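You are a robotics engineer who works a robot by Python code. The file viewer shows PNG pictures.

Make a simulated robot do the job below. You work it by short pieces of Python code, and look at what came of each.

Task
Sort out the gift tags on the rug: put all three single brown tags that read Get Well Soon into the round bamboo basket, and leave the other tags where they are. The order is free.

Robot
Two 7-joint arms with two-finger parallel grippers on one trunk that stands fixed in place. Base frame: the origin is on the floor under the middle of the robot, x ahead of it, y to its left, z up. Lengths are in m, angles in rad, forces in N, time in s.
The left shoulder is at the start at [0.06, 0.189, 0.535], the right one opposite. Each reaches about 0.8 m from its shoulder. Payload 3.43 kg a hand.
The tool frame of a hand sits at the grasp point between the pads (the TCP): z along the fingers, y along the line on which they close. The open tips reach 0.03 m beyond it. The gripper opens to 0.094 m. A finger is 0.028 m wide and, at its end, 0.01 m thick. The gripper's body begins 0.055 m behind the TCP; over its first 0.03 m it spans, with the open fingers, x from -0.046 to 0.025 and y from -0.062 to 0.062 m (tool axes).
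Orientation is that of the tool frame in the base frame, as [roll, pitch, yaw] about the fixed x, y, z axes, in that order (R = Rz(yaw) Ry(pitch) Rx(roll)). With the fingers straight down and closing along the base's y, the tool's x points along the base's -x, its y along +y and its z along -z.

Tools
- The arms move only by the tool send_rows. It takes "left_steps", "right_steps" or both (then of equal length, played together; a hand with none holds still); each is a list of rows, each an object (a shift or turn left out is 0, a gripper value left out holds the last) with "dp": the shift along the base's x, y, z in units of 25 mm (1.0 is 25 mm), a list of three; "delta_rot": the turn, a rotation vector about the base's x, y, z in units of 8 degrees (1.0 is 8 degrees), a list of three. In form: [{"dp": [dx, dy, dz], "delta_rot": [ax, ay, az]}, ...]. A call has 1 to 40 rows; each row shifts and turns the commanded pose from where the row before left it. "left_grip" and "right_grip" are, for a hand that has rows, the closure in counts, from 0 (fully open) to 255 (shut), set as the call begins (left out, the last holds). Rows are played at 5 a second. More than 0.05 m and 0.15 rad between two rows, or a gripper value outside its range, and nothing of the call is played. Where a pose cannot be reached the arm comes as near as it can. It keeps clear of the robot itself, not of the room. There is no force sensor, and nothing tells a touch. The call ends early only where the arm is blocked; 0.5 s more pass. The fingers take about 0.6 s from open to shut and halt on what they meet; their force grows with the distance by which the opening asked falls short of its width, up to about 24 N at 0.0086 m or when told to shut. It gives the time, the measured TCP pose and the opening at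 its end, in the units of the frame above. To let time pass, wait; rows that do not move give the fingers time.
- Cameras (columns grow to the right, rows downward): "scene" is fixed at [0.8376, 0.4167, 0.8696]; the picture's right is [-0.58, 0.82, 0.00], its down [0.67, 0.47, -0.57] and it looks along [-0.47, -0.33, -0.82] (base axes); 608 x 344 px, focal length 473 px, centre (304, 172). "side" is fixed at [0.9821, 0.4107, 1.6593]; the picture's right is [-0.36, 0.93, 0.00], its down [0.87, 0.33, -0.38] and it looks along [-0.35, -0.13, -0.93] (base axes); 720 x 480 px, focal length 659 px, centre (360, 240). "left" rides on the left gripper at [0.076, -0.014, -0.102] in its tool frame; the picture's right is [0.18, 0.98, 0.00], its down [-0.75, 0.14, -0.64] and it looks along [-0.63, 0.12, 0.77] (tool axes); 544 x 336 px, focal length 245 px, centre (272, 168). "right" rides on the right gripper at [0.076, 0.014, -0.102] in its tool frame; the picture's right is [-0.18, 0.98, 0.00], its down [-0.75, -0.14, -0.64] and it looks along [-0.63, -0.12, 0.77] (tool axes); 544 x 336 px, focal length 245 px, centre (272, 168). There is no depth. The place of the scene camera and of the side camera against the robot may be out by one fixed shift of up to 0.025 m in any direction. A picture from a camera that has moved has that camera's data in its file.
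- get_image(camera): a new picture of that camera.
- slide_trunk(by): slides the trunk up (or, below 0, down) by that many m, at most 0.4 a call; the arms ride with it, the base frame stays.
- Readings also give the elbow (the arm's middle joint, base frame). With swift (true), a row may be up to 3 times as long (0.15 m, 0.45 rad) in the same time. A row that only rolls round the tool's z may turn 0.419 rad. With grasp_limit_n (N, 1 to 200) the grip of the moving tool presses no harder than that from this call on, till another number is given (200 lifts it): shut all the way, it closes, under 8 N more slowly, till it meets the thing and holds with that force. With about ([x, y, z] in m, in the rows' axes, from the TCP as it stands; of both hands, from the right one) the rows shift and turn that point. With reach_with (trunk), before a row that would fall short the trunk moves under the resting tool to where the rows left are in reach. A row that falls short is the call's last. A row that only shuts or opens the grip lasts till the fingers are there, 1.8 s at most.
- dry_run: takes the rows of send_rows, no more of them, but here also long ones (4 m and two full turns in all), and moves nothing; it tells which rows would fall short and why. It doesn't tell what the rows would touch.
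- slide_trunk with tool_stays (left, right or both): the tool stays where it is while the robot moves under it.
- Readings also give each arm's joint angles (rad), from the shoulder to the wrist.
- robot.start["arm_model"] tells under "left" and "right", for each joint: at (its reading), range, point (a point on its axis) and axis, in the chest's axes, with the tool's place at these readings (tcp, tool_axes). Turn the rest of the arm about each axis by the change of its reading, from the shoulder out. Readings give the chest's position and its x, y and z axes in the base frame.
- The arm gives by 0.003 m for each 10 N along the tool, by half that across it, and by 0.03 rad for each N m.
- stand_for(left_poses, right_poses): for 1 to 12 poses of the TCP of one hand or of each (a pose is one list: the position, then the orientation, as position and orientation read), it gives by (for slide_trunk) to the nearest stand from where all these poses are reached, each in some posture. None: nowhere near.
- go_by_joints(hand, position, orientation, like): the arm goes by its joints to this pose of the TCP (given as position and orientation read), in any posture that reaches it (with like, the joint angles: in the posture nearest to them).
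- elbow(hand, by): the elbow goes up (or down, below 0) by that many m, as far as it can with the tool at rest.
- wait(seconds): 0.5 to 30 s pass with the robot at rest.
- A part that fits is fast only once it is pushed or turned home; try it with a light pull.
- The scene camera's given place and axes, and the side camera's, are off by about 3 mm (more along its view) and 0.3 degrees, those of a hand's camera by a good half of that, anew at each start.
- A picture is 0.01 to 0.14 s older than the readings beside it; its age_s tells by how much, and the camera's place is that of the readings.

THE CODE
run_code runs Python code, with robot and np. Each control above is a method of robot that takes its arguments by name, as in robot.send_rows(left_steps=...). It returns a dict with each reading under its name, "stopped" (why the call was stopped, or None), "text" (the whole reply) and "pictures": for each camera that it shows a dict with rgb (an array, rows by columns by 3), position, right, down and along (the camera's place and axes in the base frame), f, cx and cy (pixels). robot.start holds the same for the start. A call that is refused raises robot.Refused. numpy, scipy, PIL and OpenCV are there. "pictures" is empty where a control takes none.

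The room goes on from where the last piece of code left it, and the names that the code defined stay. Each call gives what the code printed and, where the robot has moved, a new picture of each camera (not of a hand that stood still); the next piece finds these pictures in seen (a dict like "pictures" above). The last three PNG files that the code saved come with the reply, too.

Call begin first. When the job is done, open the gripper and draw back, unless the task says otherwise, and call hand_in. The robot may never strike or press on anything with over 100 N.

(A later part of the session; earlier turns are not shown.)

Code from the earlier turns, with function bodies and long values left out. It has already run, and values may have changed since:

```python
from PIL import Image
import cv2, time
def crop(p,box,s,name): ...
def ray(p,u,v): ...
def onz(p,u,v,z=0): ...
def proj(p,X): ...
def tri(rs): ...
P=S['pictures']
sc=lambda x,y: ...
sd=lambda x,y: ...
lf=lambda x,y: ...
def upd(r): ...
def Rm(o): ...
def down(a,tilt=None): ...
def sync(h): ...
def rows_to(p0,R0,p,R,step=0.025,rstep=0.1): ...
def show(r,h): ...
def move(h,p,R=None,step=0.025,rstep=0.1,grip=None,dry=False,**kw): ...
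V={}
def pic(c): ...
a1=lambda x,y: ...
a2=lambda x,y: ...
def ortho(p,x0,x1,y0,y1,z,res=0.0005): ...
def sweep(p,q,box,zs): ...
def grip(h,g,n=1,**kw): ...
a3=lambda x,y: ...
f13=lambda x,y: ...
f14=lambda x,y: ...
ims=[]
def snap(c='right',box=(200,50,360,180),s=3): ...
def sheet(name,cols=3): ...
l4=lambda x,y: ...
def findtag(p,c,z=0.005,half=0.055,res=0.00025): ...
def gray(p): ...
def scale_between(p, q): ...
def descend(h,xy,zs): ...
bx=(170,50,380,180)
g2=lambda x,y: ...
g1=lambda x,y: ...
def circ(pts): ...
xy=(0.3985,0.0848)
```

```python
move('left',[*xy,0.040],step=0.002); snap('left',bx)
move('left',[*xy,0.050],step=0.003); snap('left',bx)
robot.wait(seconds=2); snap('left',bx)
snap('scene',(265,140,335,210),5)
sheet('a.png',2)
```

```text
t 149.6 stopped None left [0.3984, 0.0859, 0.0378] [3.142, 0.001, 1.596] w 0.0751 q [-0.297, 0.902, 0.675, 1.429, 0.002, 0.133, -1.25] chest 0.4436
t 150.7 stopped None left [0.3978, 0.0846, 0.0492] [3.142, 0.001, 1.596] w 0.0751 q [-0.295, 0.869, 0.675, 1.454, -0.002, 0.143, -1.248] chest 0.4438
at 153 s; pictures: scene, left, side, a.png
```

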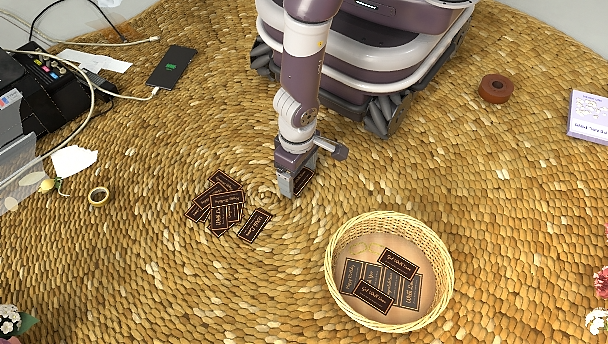

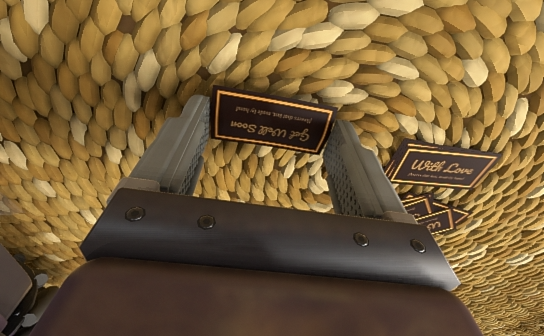

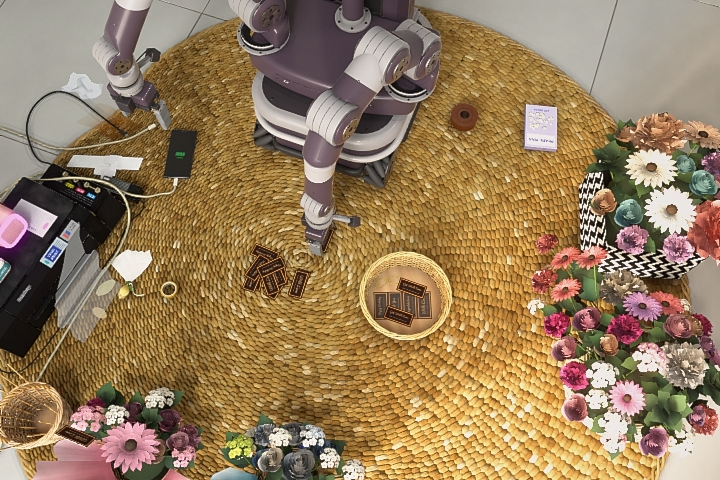

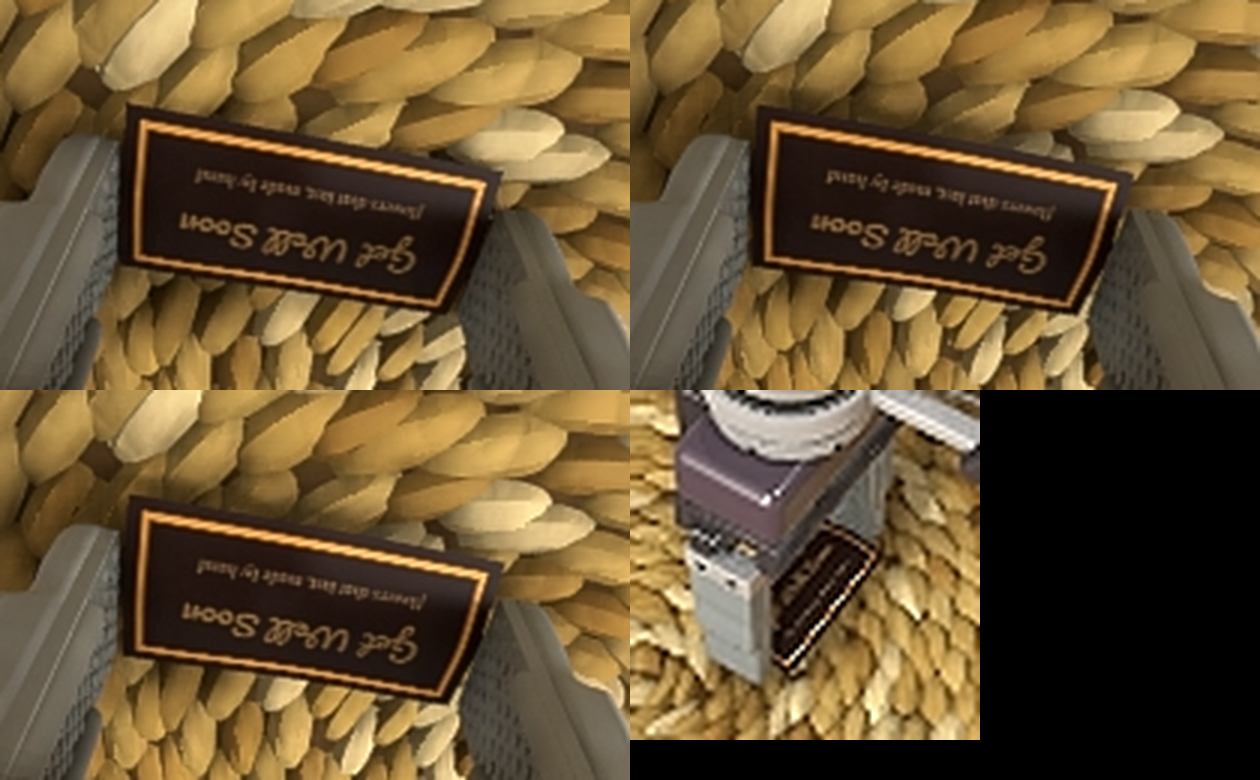

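```python
move('left',[*xy,0.08],step=0.008)
move('left',[0.41,0.16,0.13],down(-0.8),step=0.01,rstep=0.05); snap('left',bx)
move('left',[0.487,0.346,0.13],down(0),step=0.01,rstep=0.05); snap('left',bx)
move('left',[0.487,0.346,0.07],step=0.008); snap('left',bx)
move('left',[0.487,0.346,0.049],step=0.005); snap('left',bx)
sheet('a.png',2)
```

```text
t 153.9 stopped None left [0.3979, 0.0848, 0.0803] [3.142, 0.001, 1.596] w 0.0751 q [-0.295, 0.77, 0.67, 1.527, -0.002, 0.175, -1.25] chest 0.4438
t 157.3 stopped None left [0.4109, 0.162, 0.1276] [-3.14, -0.003, 2.345] w 0.0751 q [-0.08, 0.649, 0.637, 1.628, 0.0, 0.229, -0.716] chest 0.4507
t 161.9 stopped None left [0.4893, 0.3486, 0.1277] [-3.139, -0.001, 3.14] w 0.0742 q [0.354, 0.902, 0.429, 1.258, 0.002, 0.552, -0.358] chest 0.4431
t 164.0 stopped None left [0.489, 0.3478, 0.0682] [-3.141, -0.001, 3.138] w 0.0742 q [0.354, 1.066, 0.435, 1.154, 0.0, 0.489, -0.358] chest 0.4431
t 165.5 stopped None left [0.4888, 0.3463, 0.0478] [-3.141, -0.001, 3.138] w 0.074 q [0.353, 1.129, 0.431, 1.108, -0.002, 0.471, -0.354] chest 0.4431
at 165 s; pictures: scene, left, side, a.png
```

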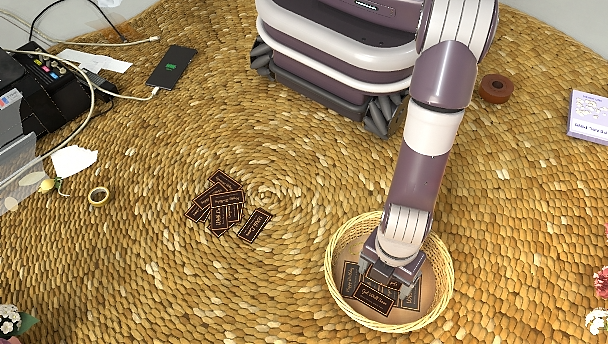

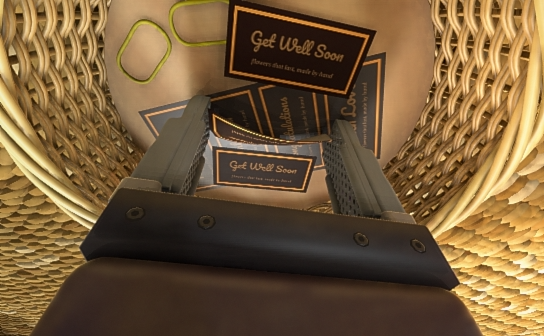

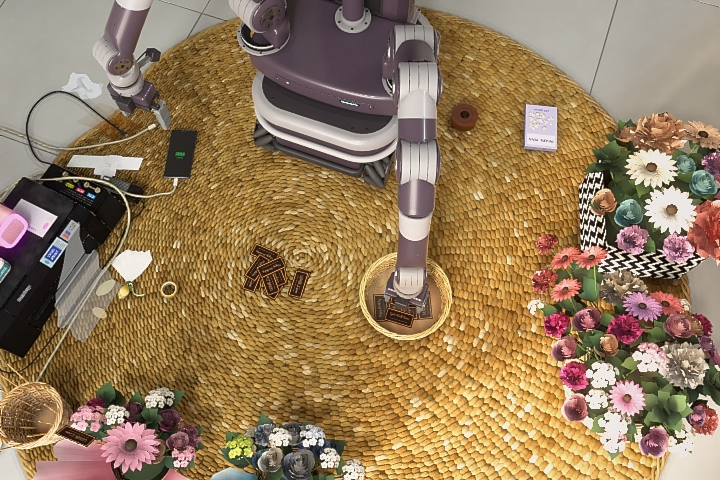

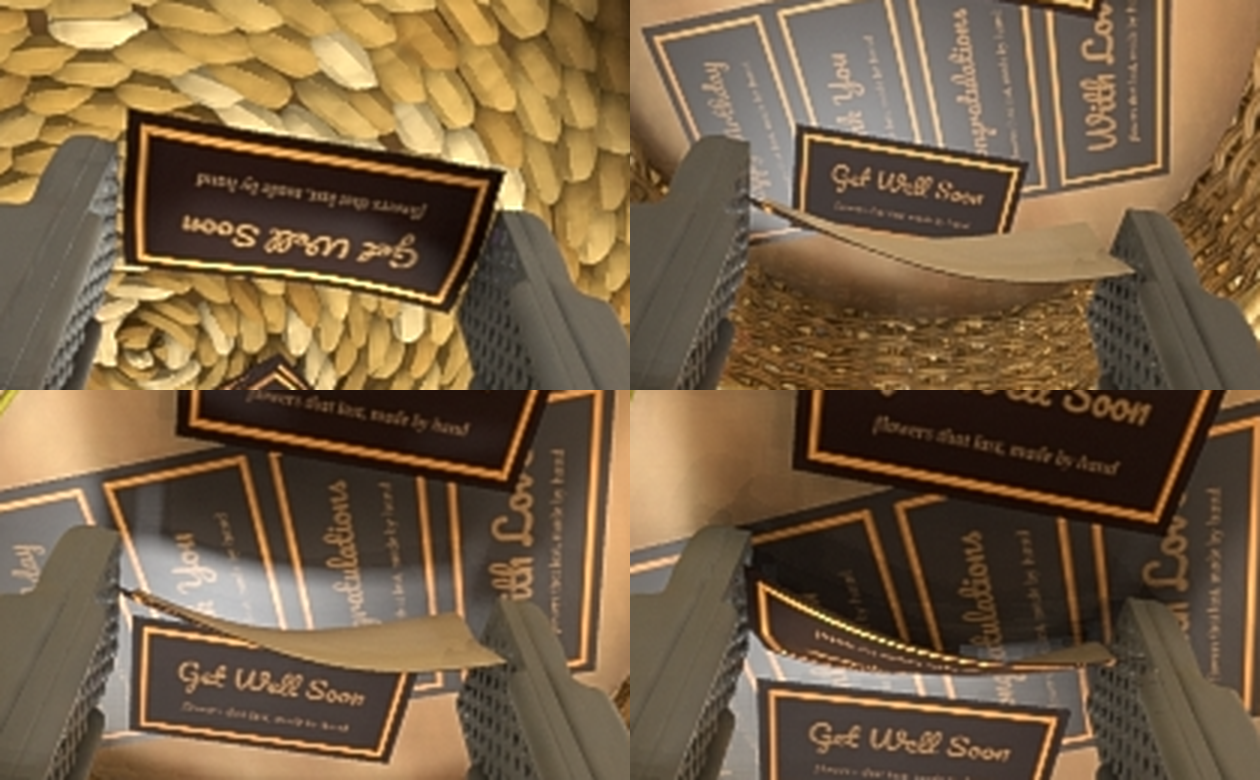

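```python
move('left',[0.486,0.346,0.0465],step=0.002); snap('left',bx)
grip('left',34,n=4); snap('left',bx)
move('left',[0.486,0.346,0.075],step=0.008); snap('left',bx)
move('left',[0.47,0.346,0.15],step=0.02)
sheet('a.png',2)
V['l7']=pic('left'); crop(V['l7'],(130,0,410,200),4,'c.png')
```

```text
t 166.3 stopped None left [0.4871, 0.3471, 0.0441] [-3.141, -0.001, 3.138] w 0.074 q [0.354, 1.136, 0.431, 1.105, 0.0, 0.469, -0.356] chest 0.4431
t 167.4 stopped None left [0.4875, 0.3475, 0.0444] [-3.141, -0.003, 3.138] w 0.0813 q [0.354, 1.138, 0.429, 1.103, -0.002, 0.473, -0.356] chest 0.4431
t 168.6 stopped None left [0.4873, 0.3472, 0.074] [-3.141, -0.003, 3.138] w 0.0813 q [0.354, 1.049, 0.44, 1.164, -0.002, 0.489, -0.358] chest 0.4431
t 169.9 stopped None left [0.4707, 0.347, 0.1473] [-3.141, -0.001, 3.138] w 0.0813 q [0.368, 0.796, 0.466, 1.354, -0.002, 0.525, -0.37] chest 0.4431
at 170 s; pictures: scene, left, side, a.png, c.png
```

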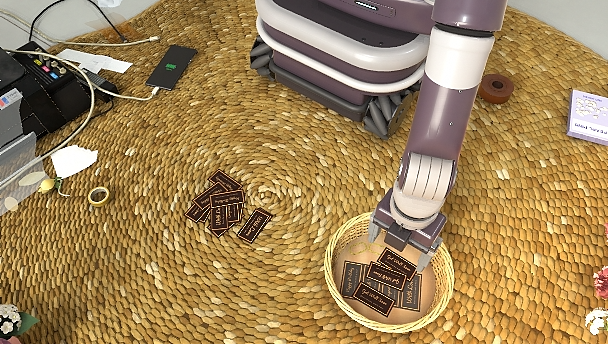

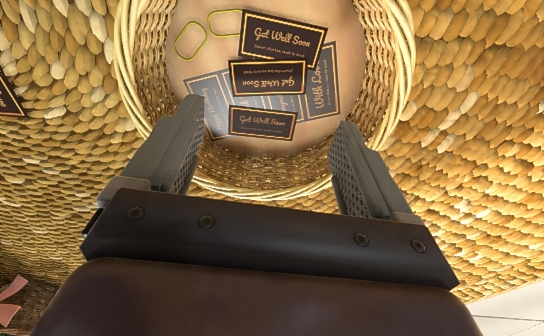

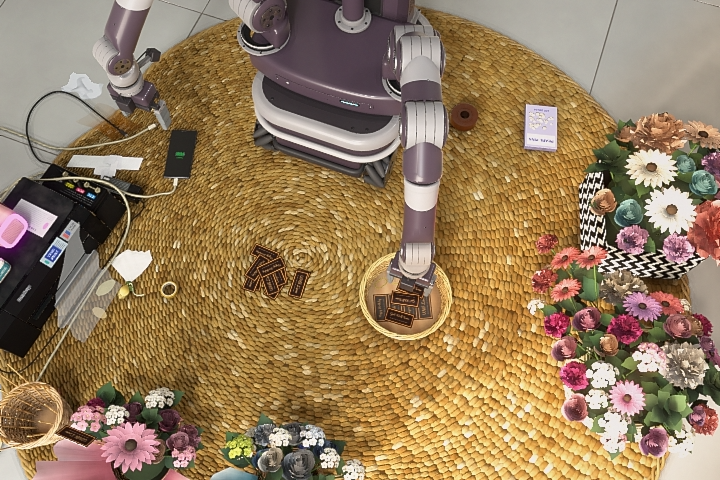

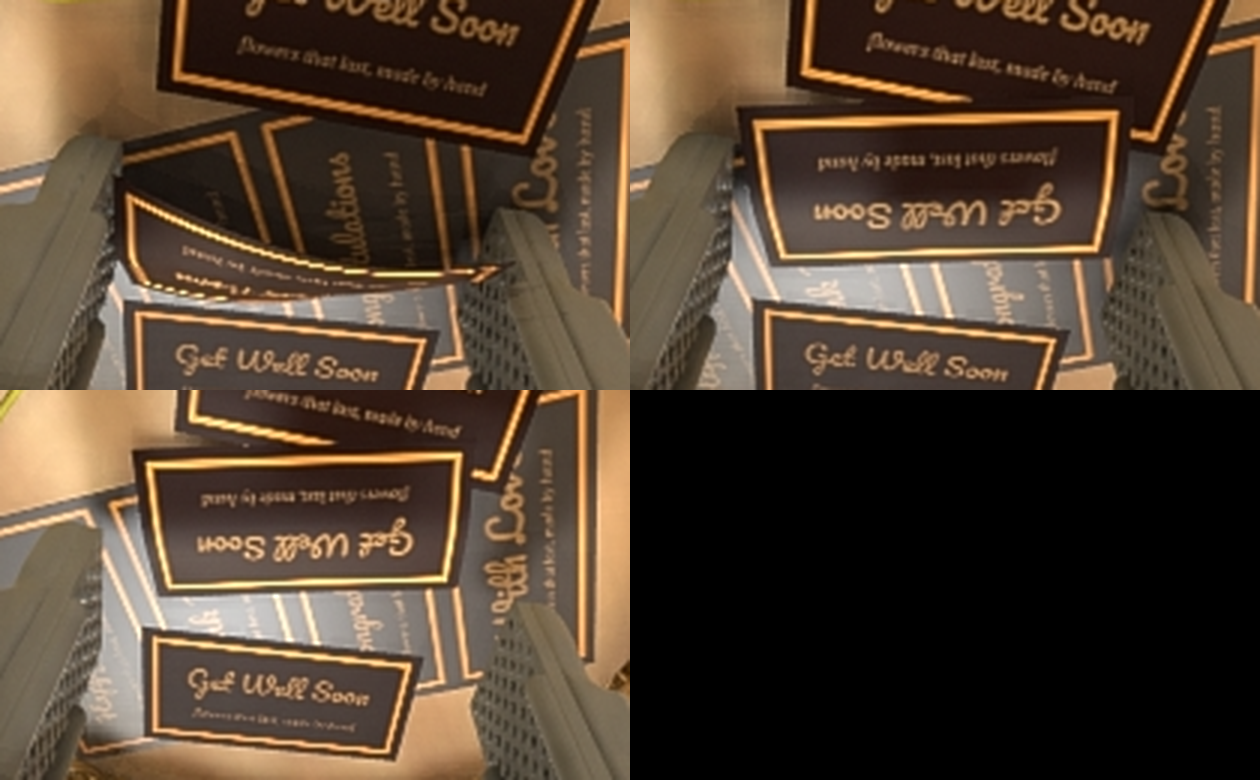

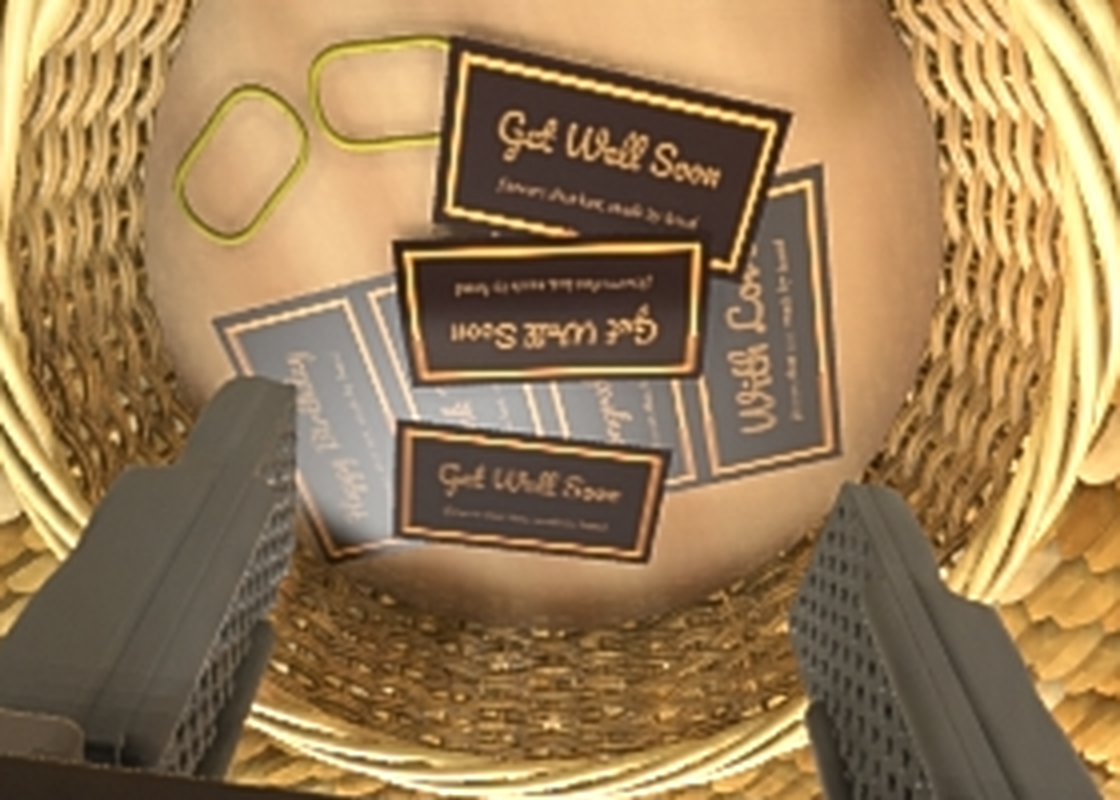

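```python
move('left',[0.37,0.22,0.30],down(0),grip=0)
robot.wait(seconds=2)
e=pic('scene')
for p in (P['scene'],e):
    im=Image.fromarray(p['rgb']).crop((160,105,470,344)); ims.append(im.resize((im.width*3,im.height*3),Image.LANCZOS))
sheet('a.png',1)
e2=pic('side')
d=np.abs(cv2.GaussianBlur(e2['rgb'].astype(np.float32),(0,0),1)-cv2.GaussianBlur(P['side']['rgb'].astype(np.float32),(0,0),1)).max(2)
Image.fromarray(np.clip(d*3,0,255).astype(np.uint8)).save('b.png')
```

```text
t 172.1 stopped None left [0.3718, 0.2217, 0.2979] [3.138, -0.002, 3.139] w 0.0941 q [0.101, 0.106, 0.51, 1.95, -0.005, 0.576, -0.101] chest 0.4431
at 174 s; pictures: scene, left, side, a.png, b.png
```

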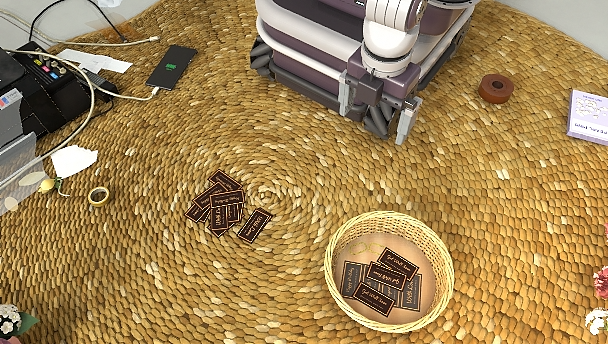

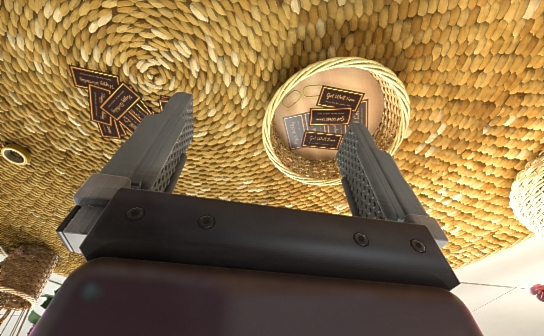

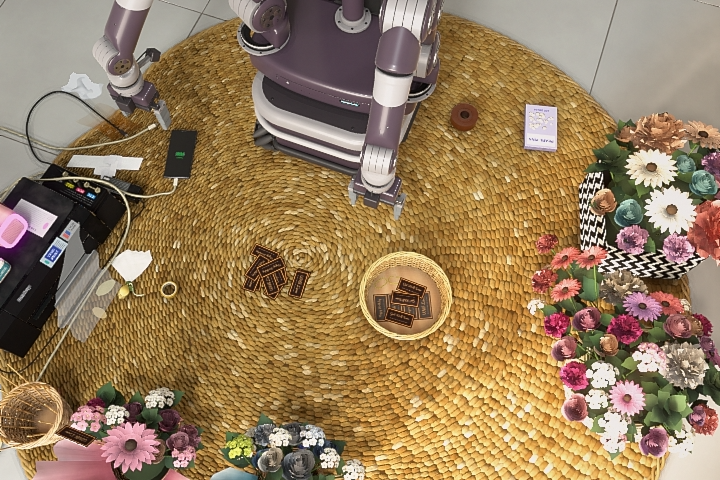

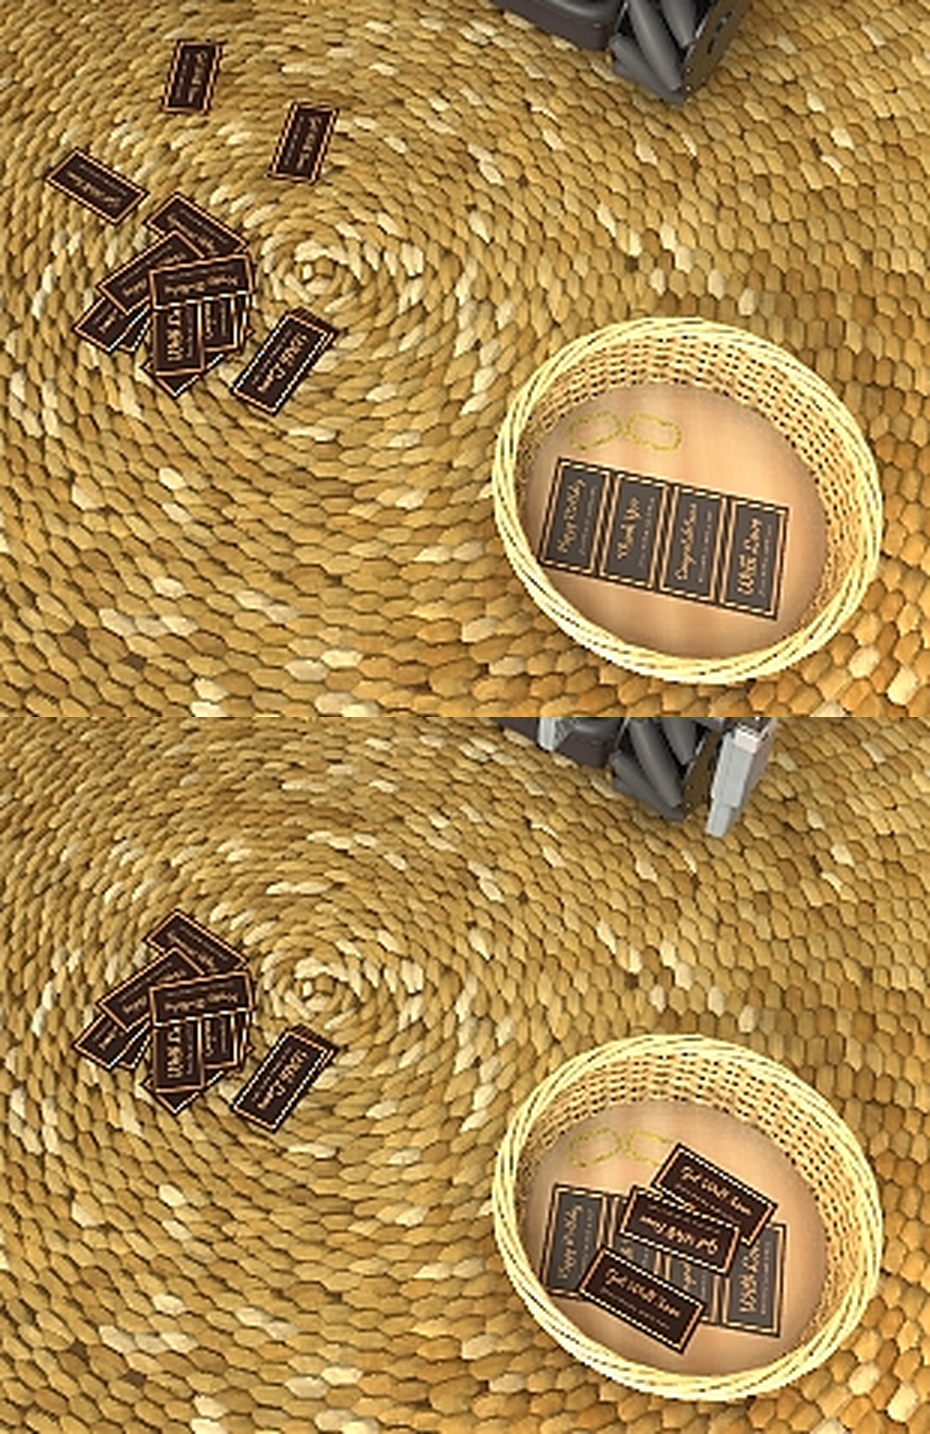

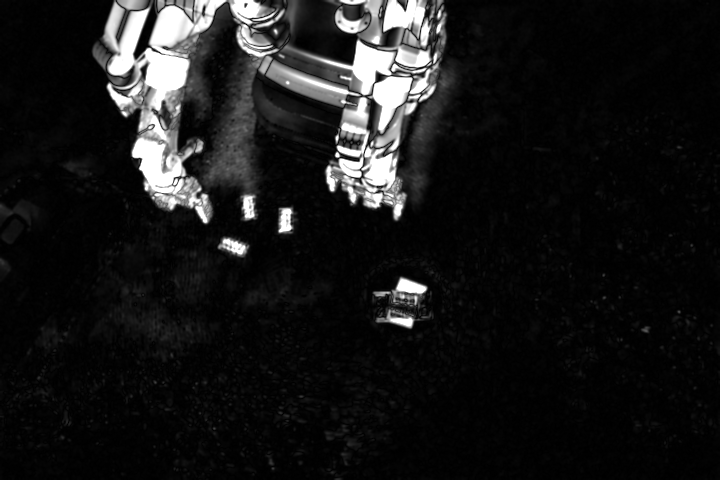

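Request:
hand_in()

```text
Handed in.
```

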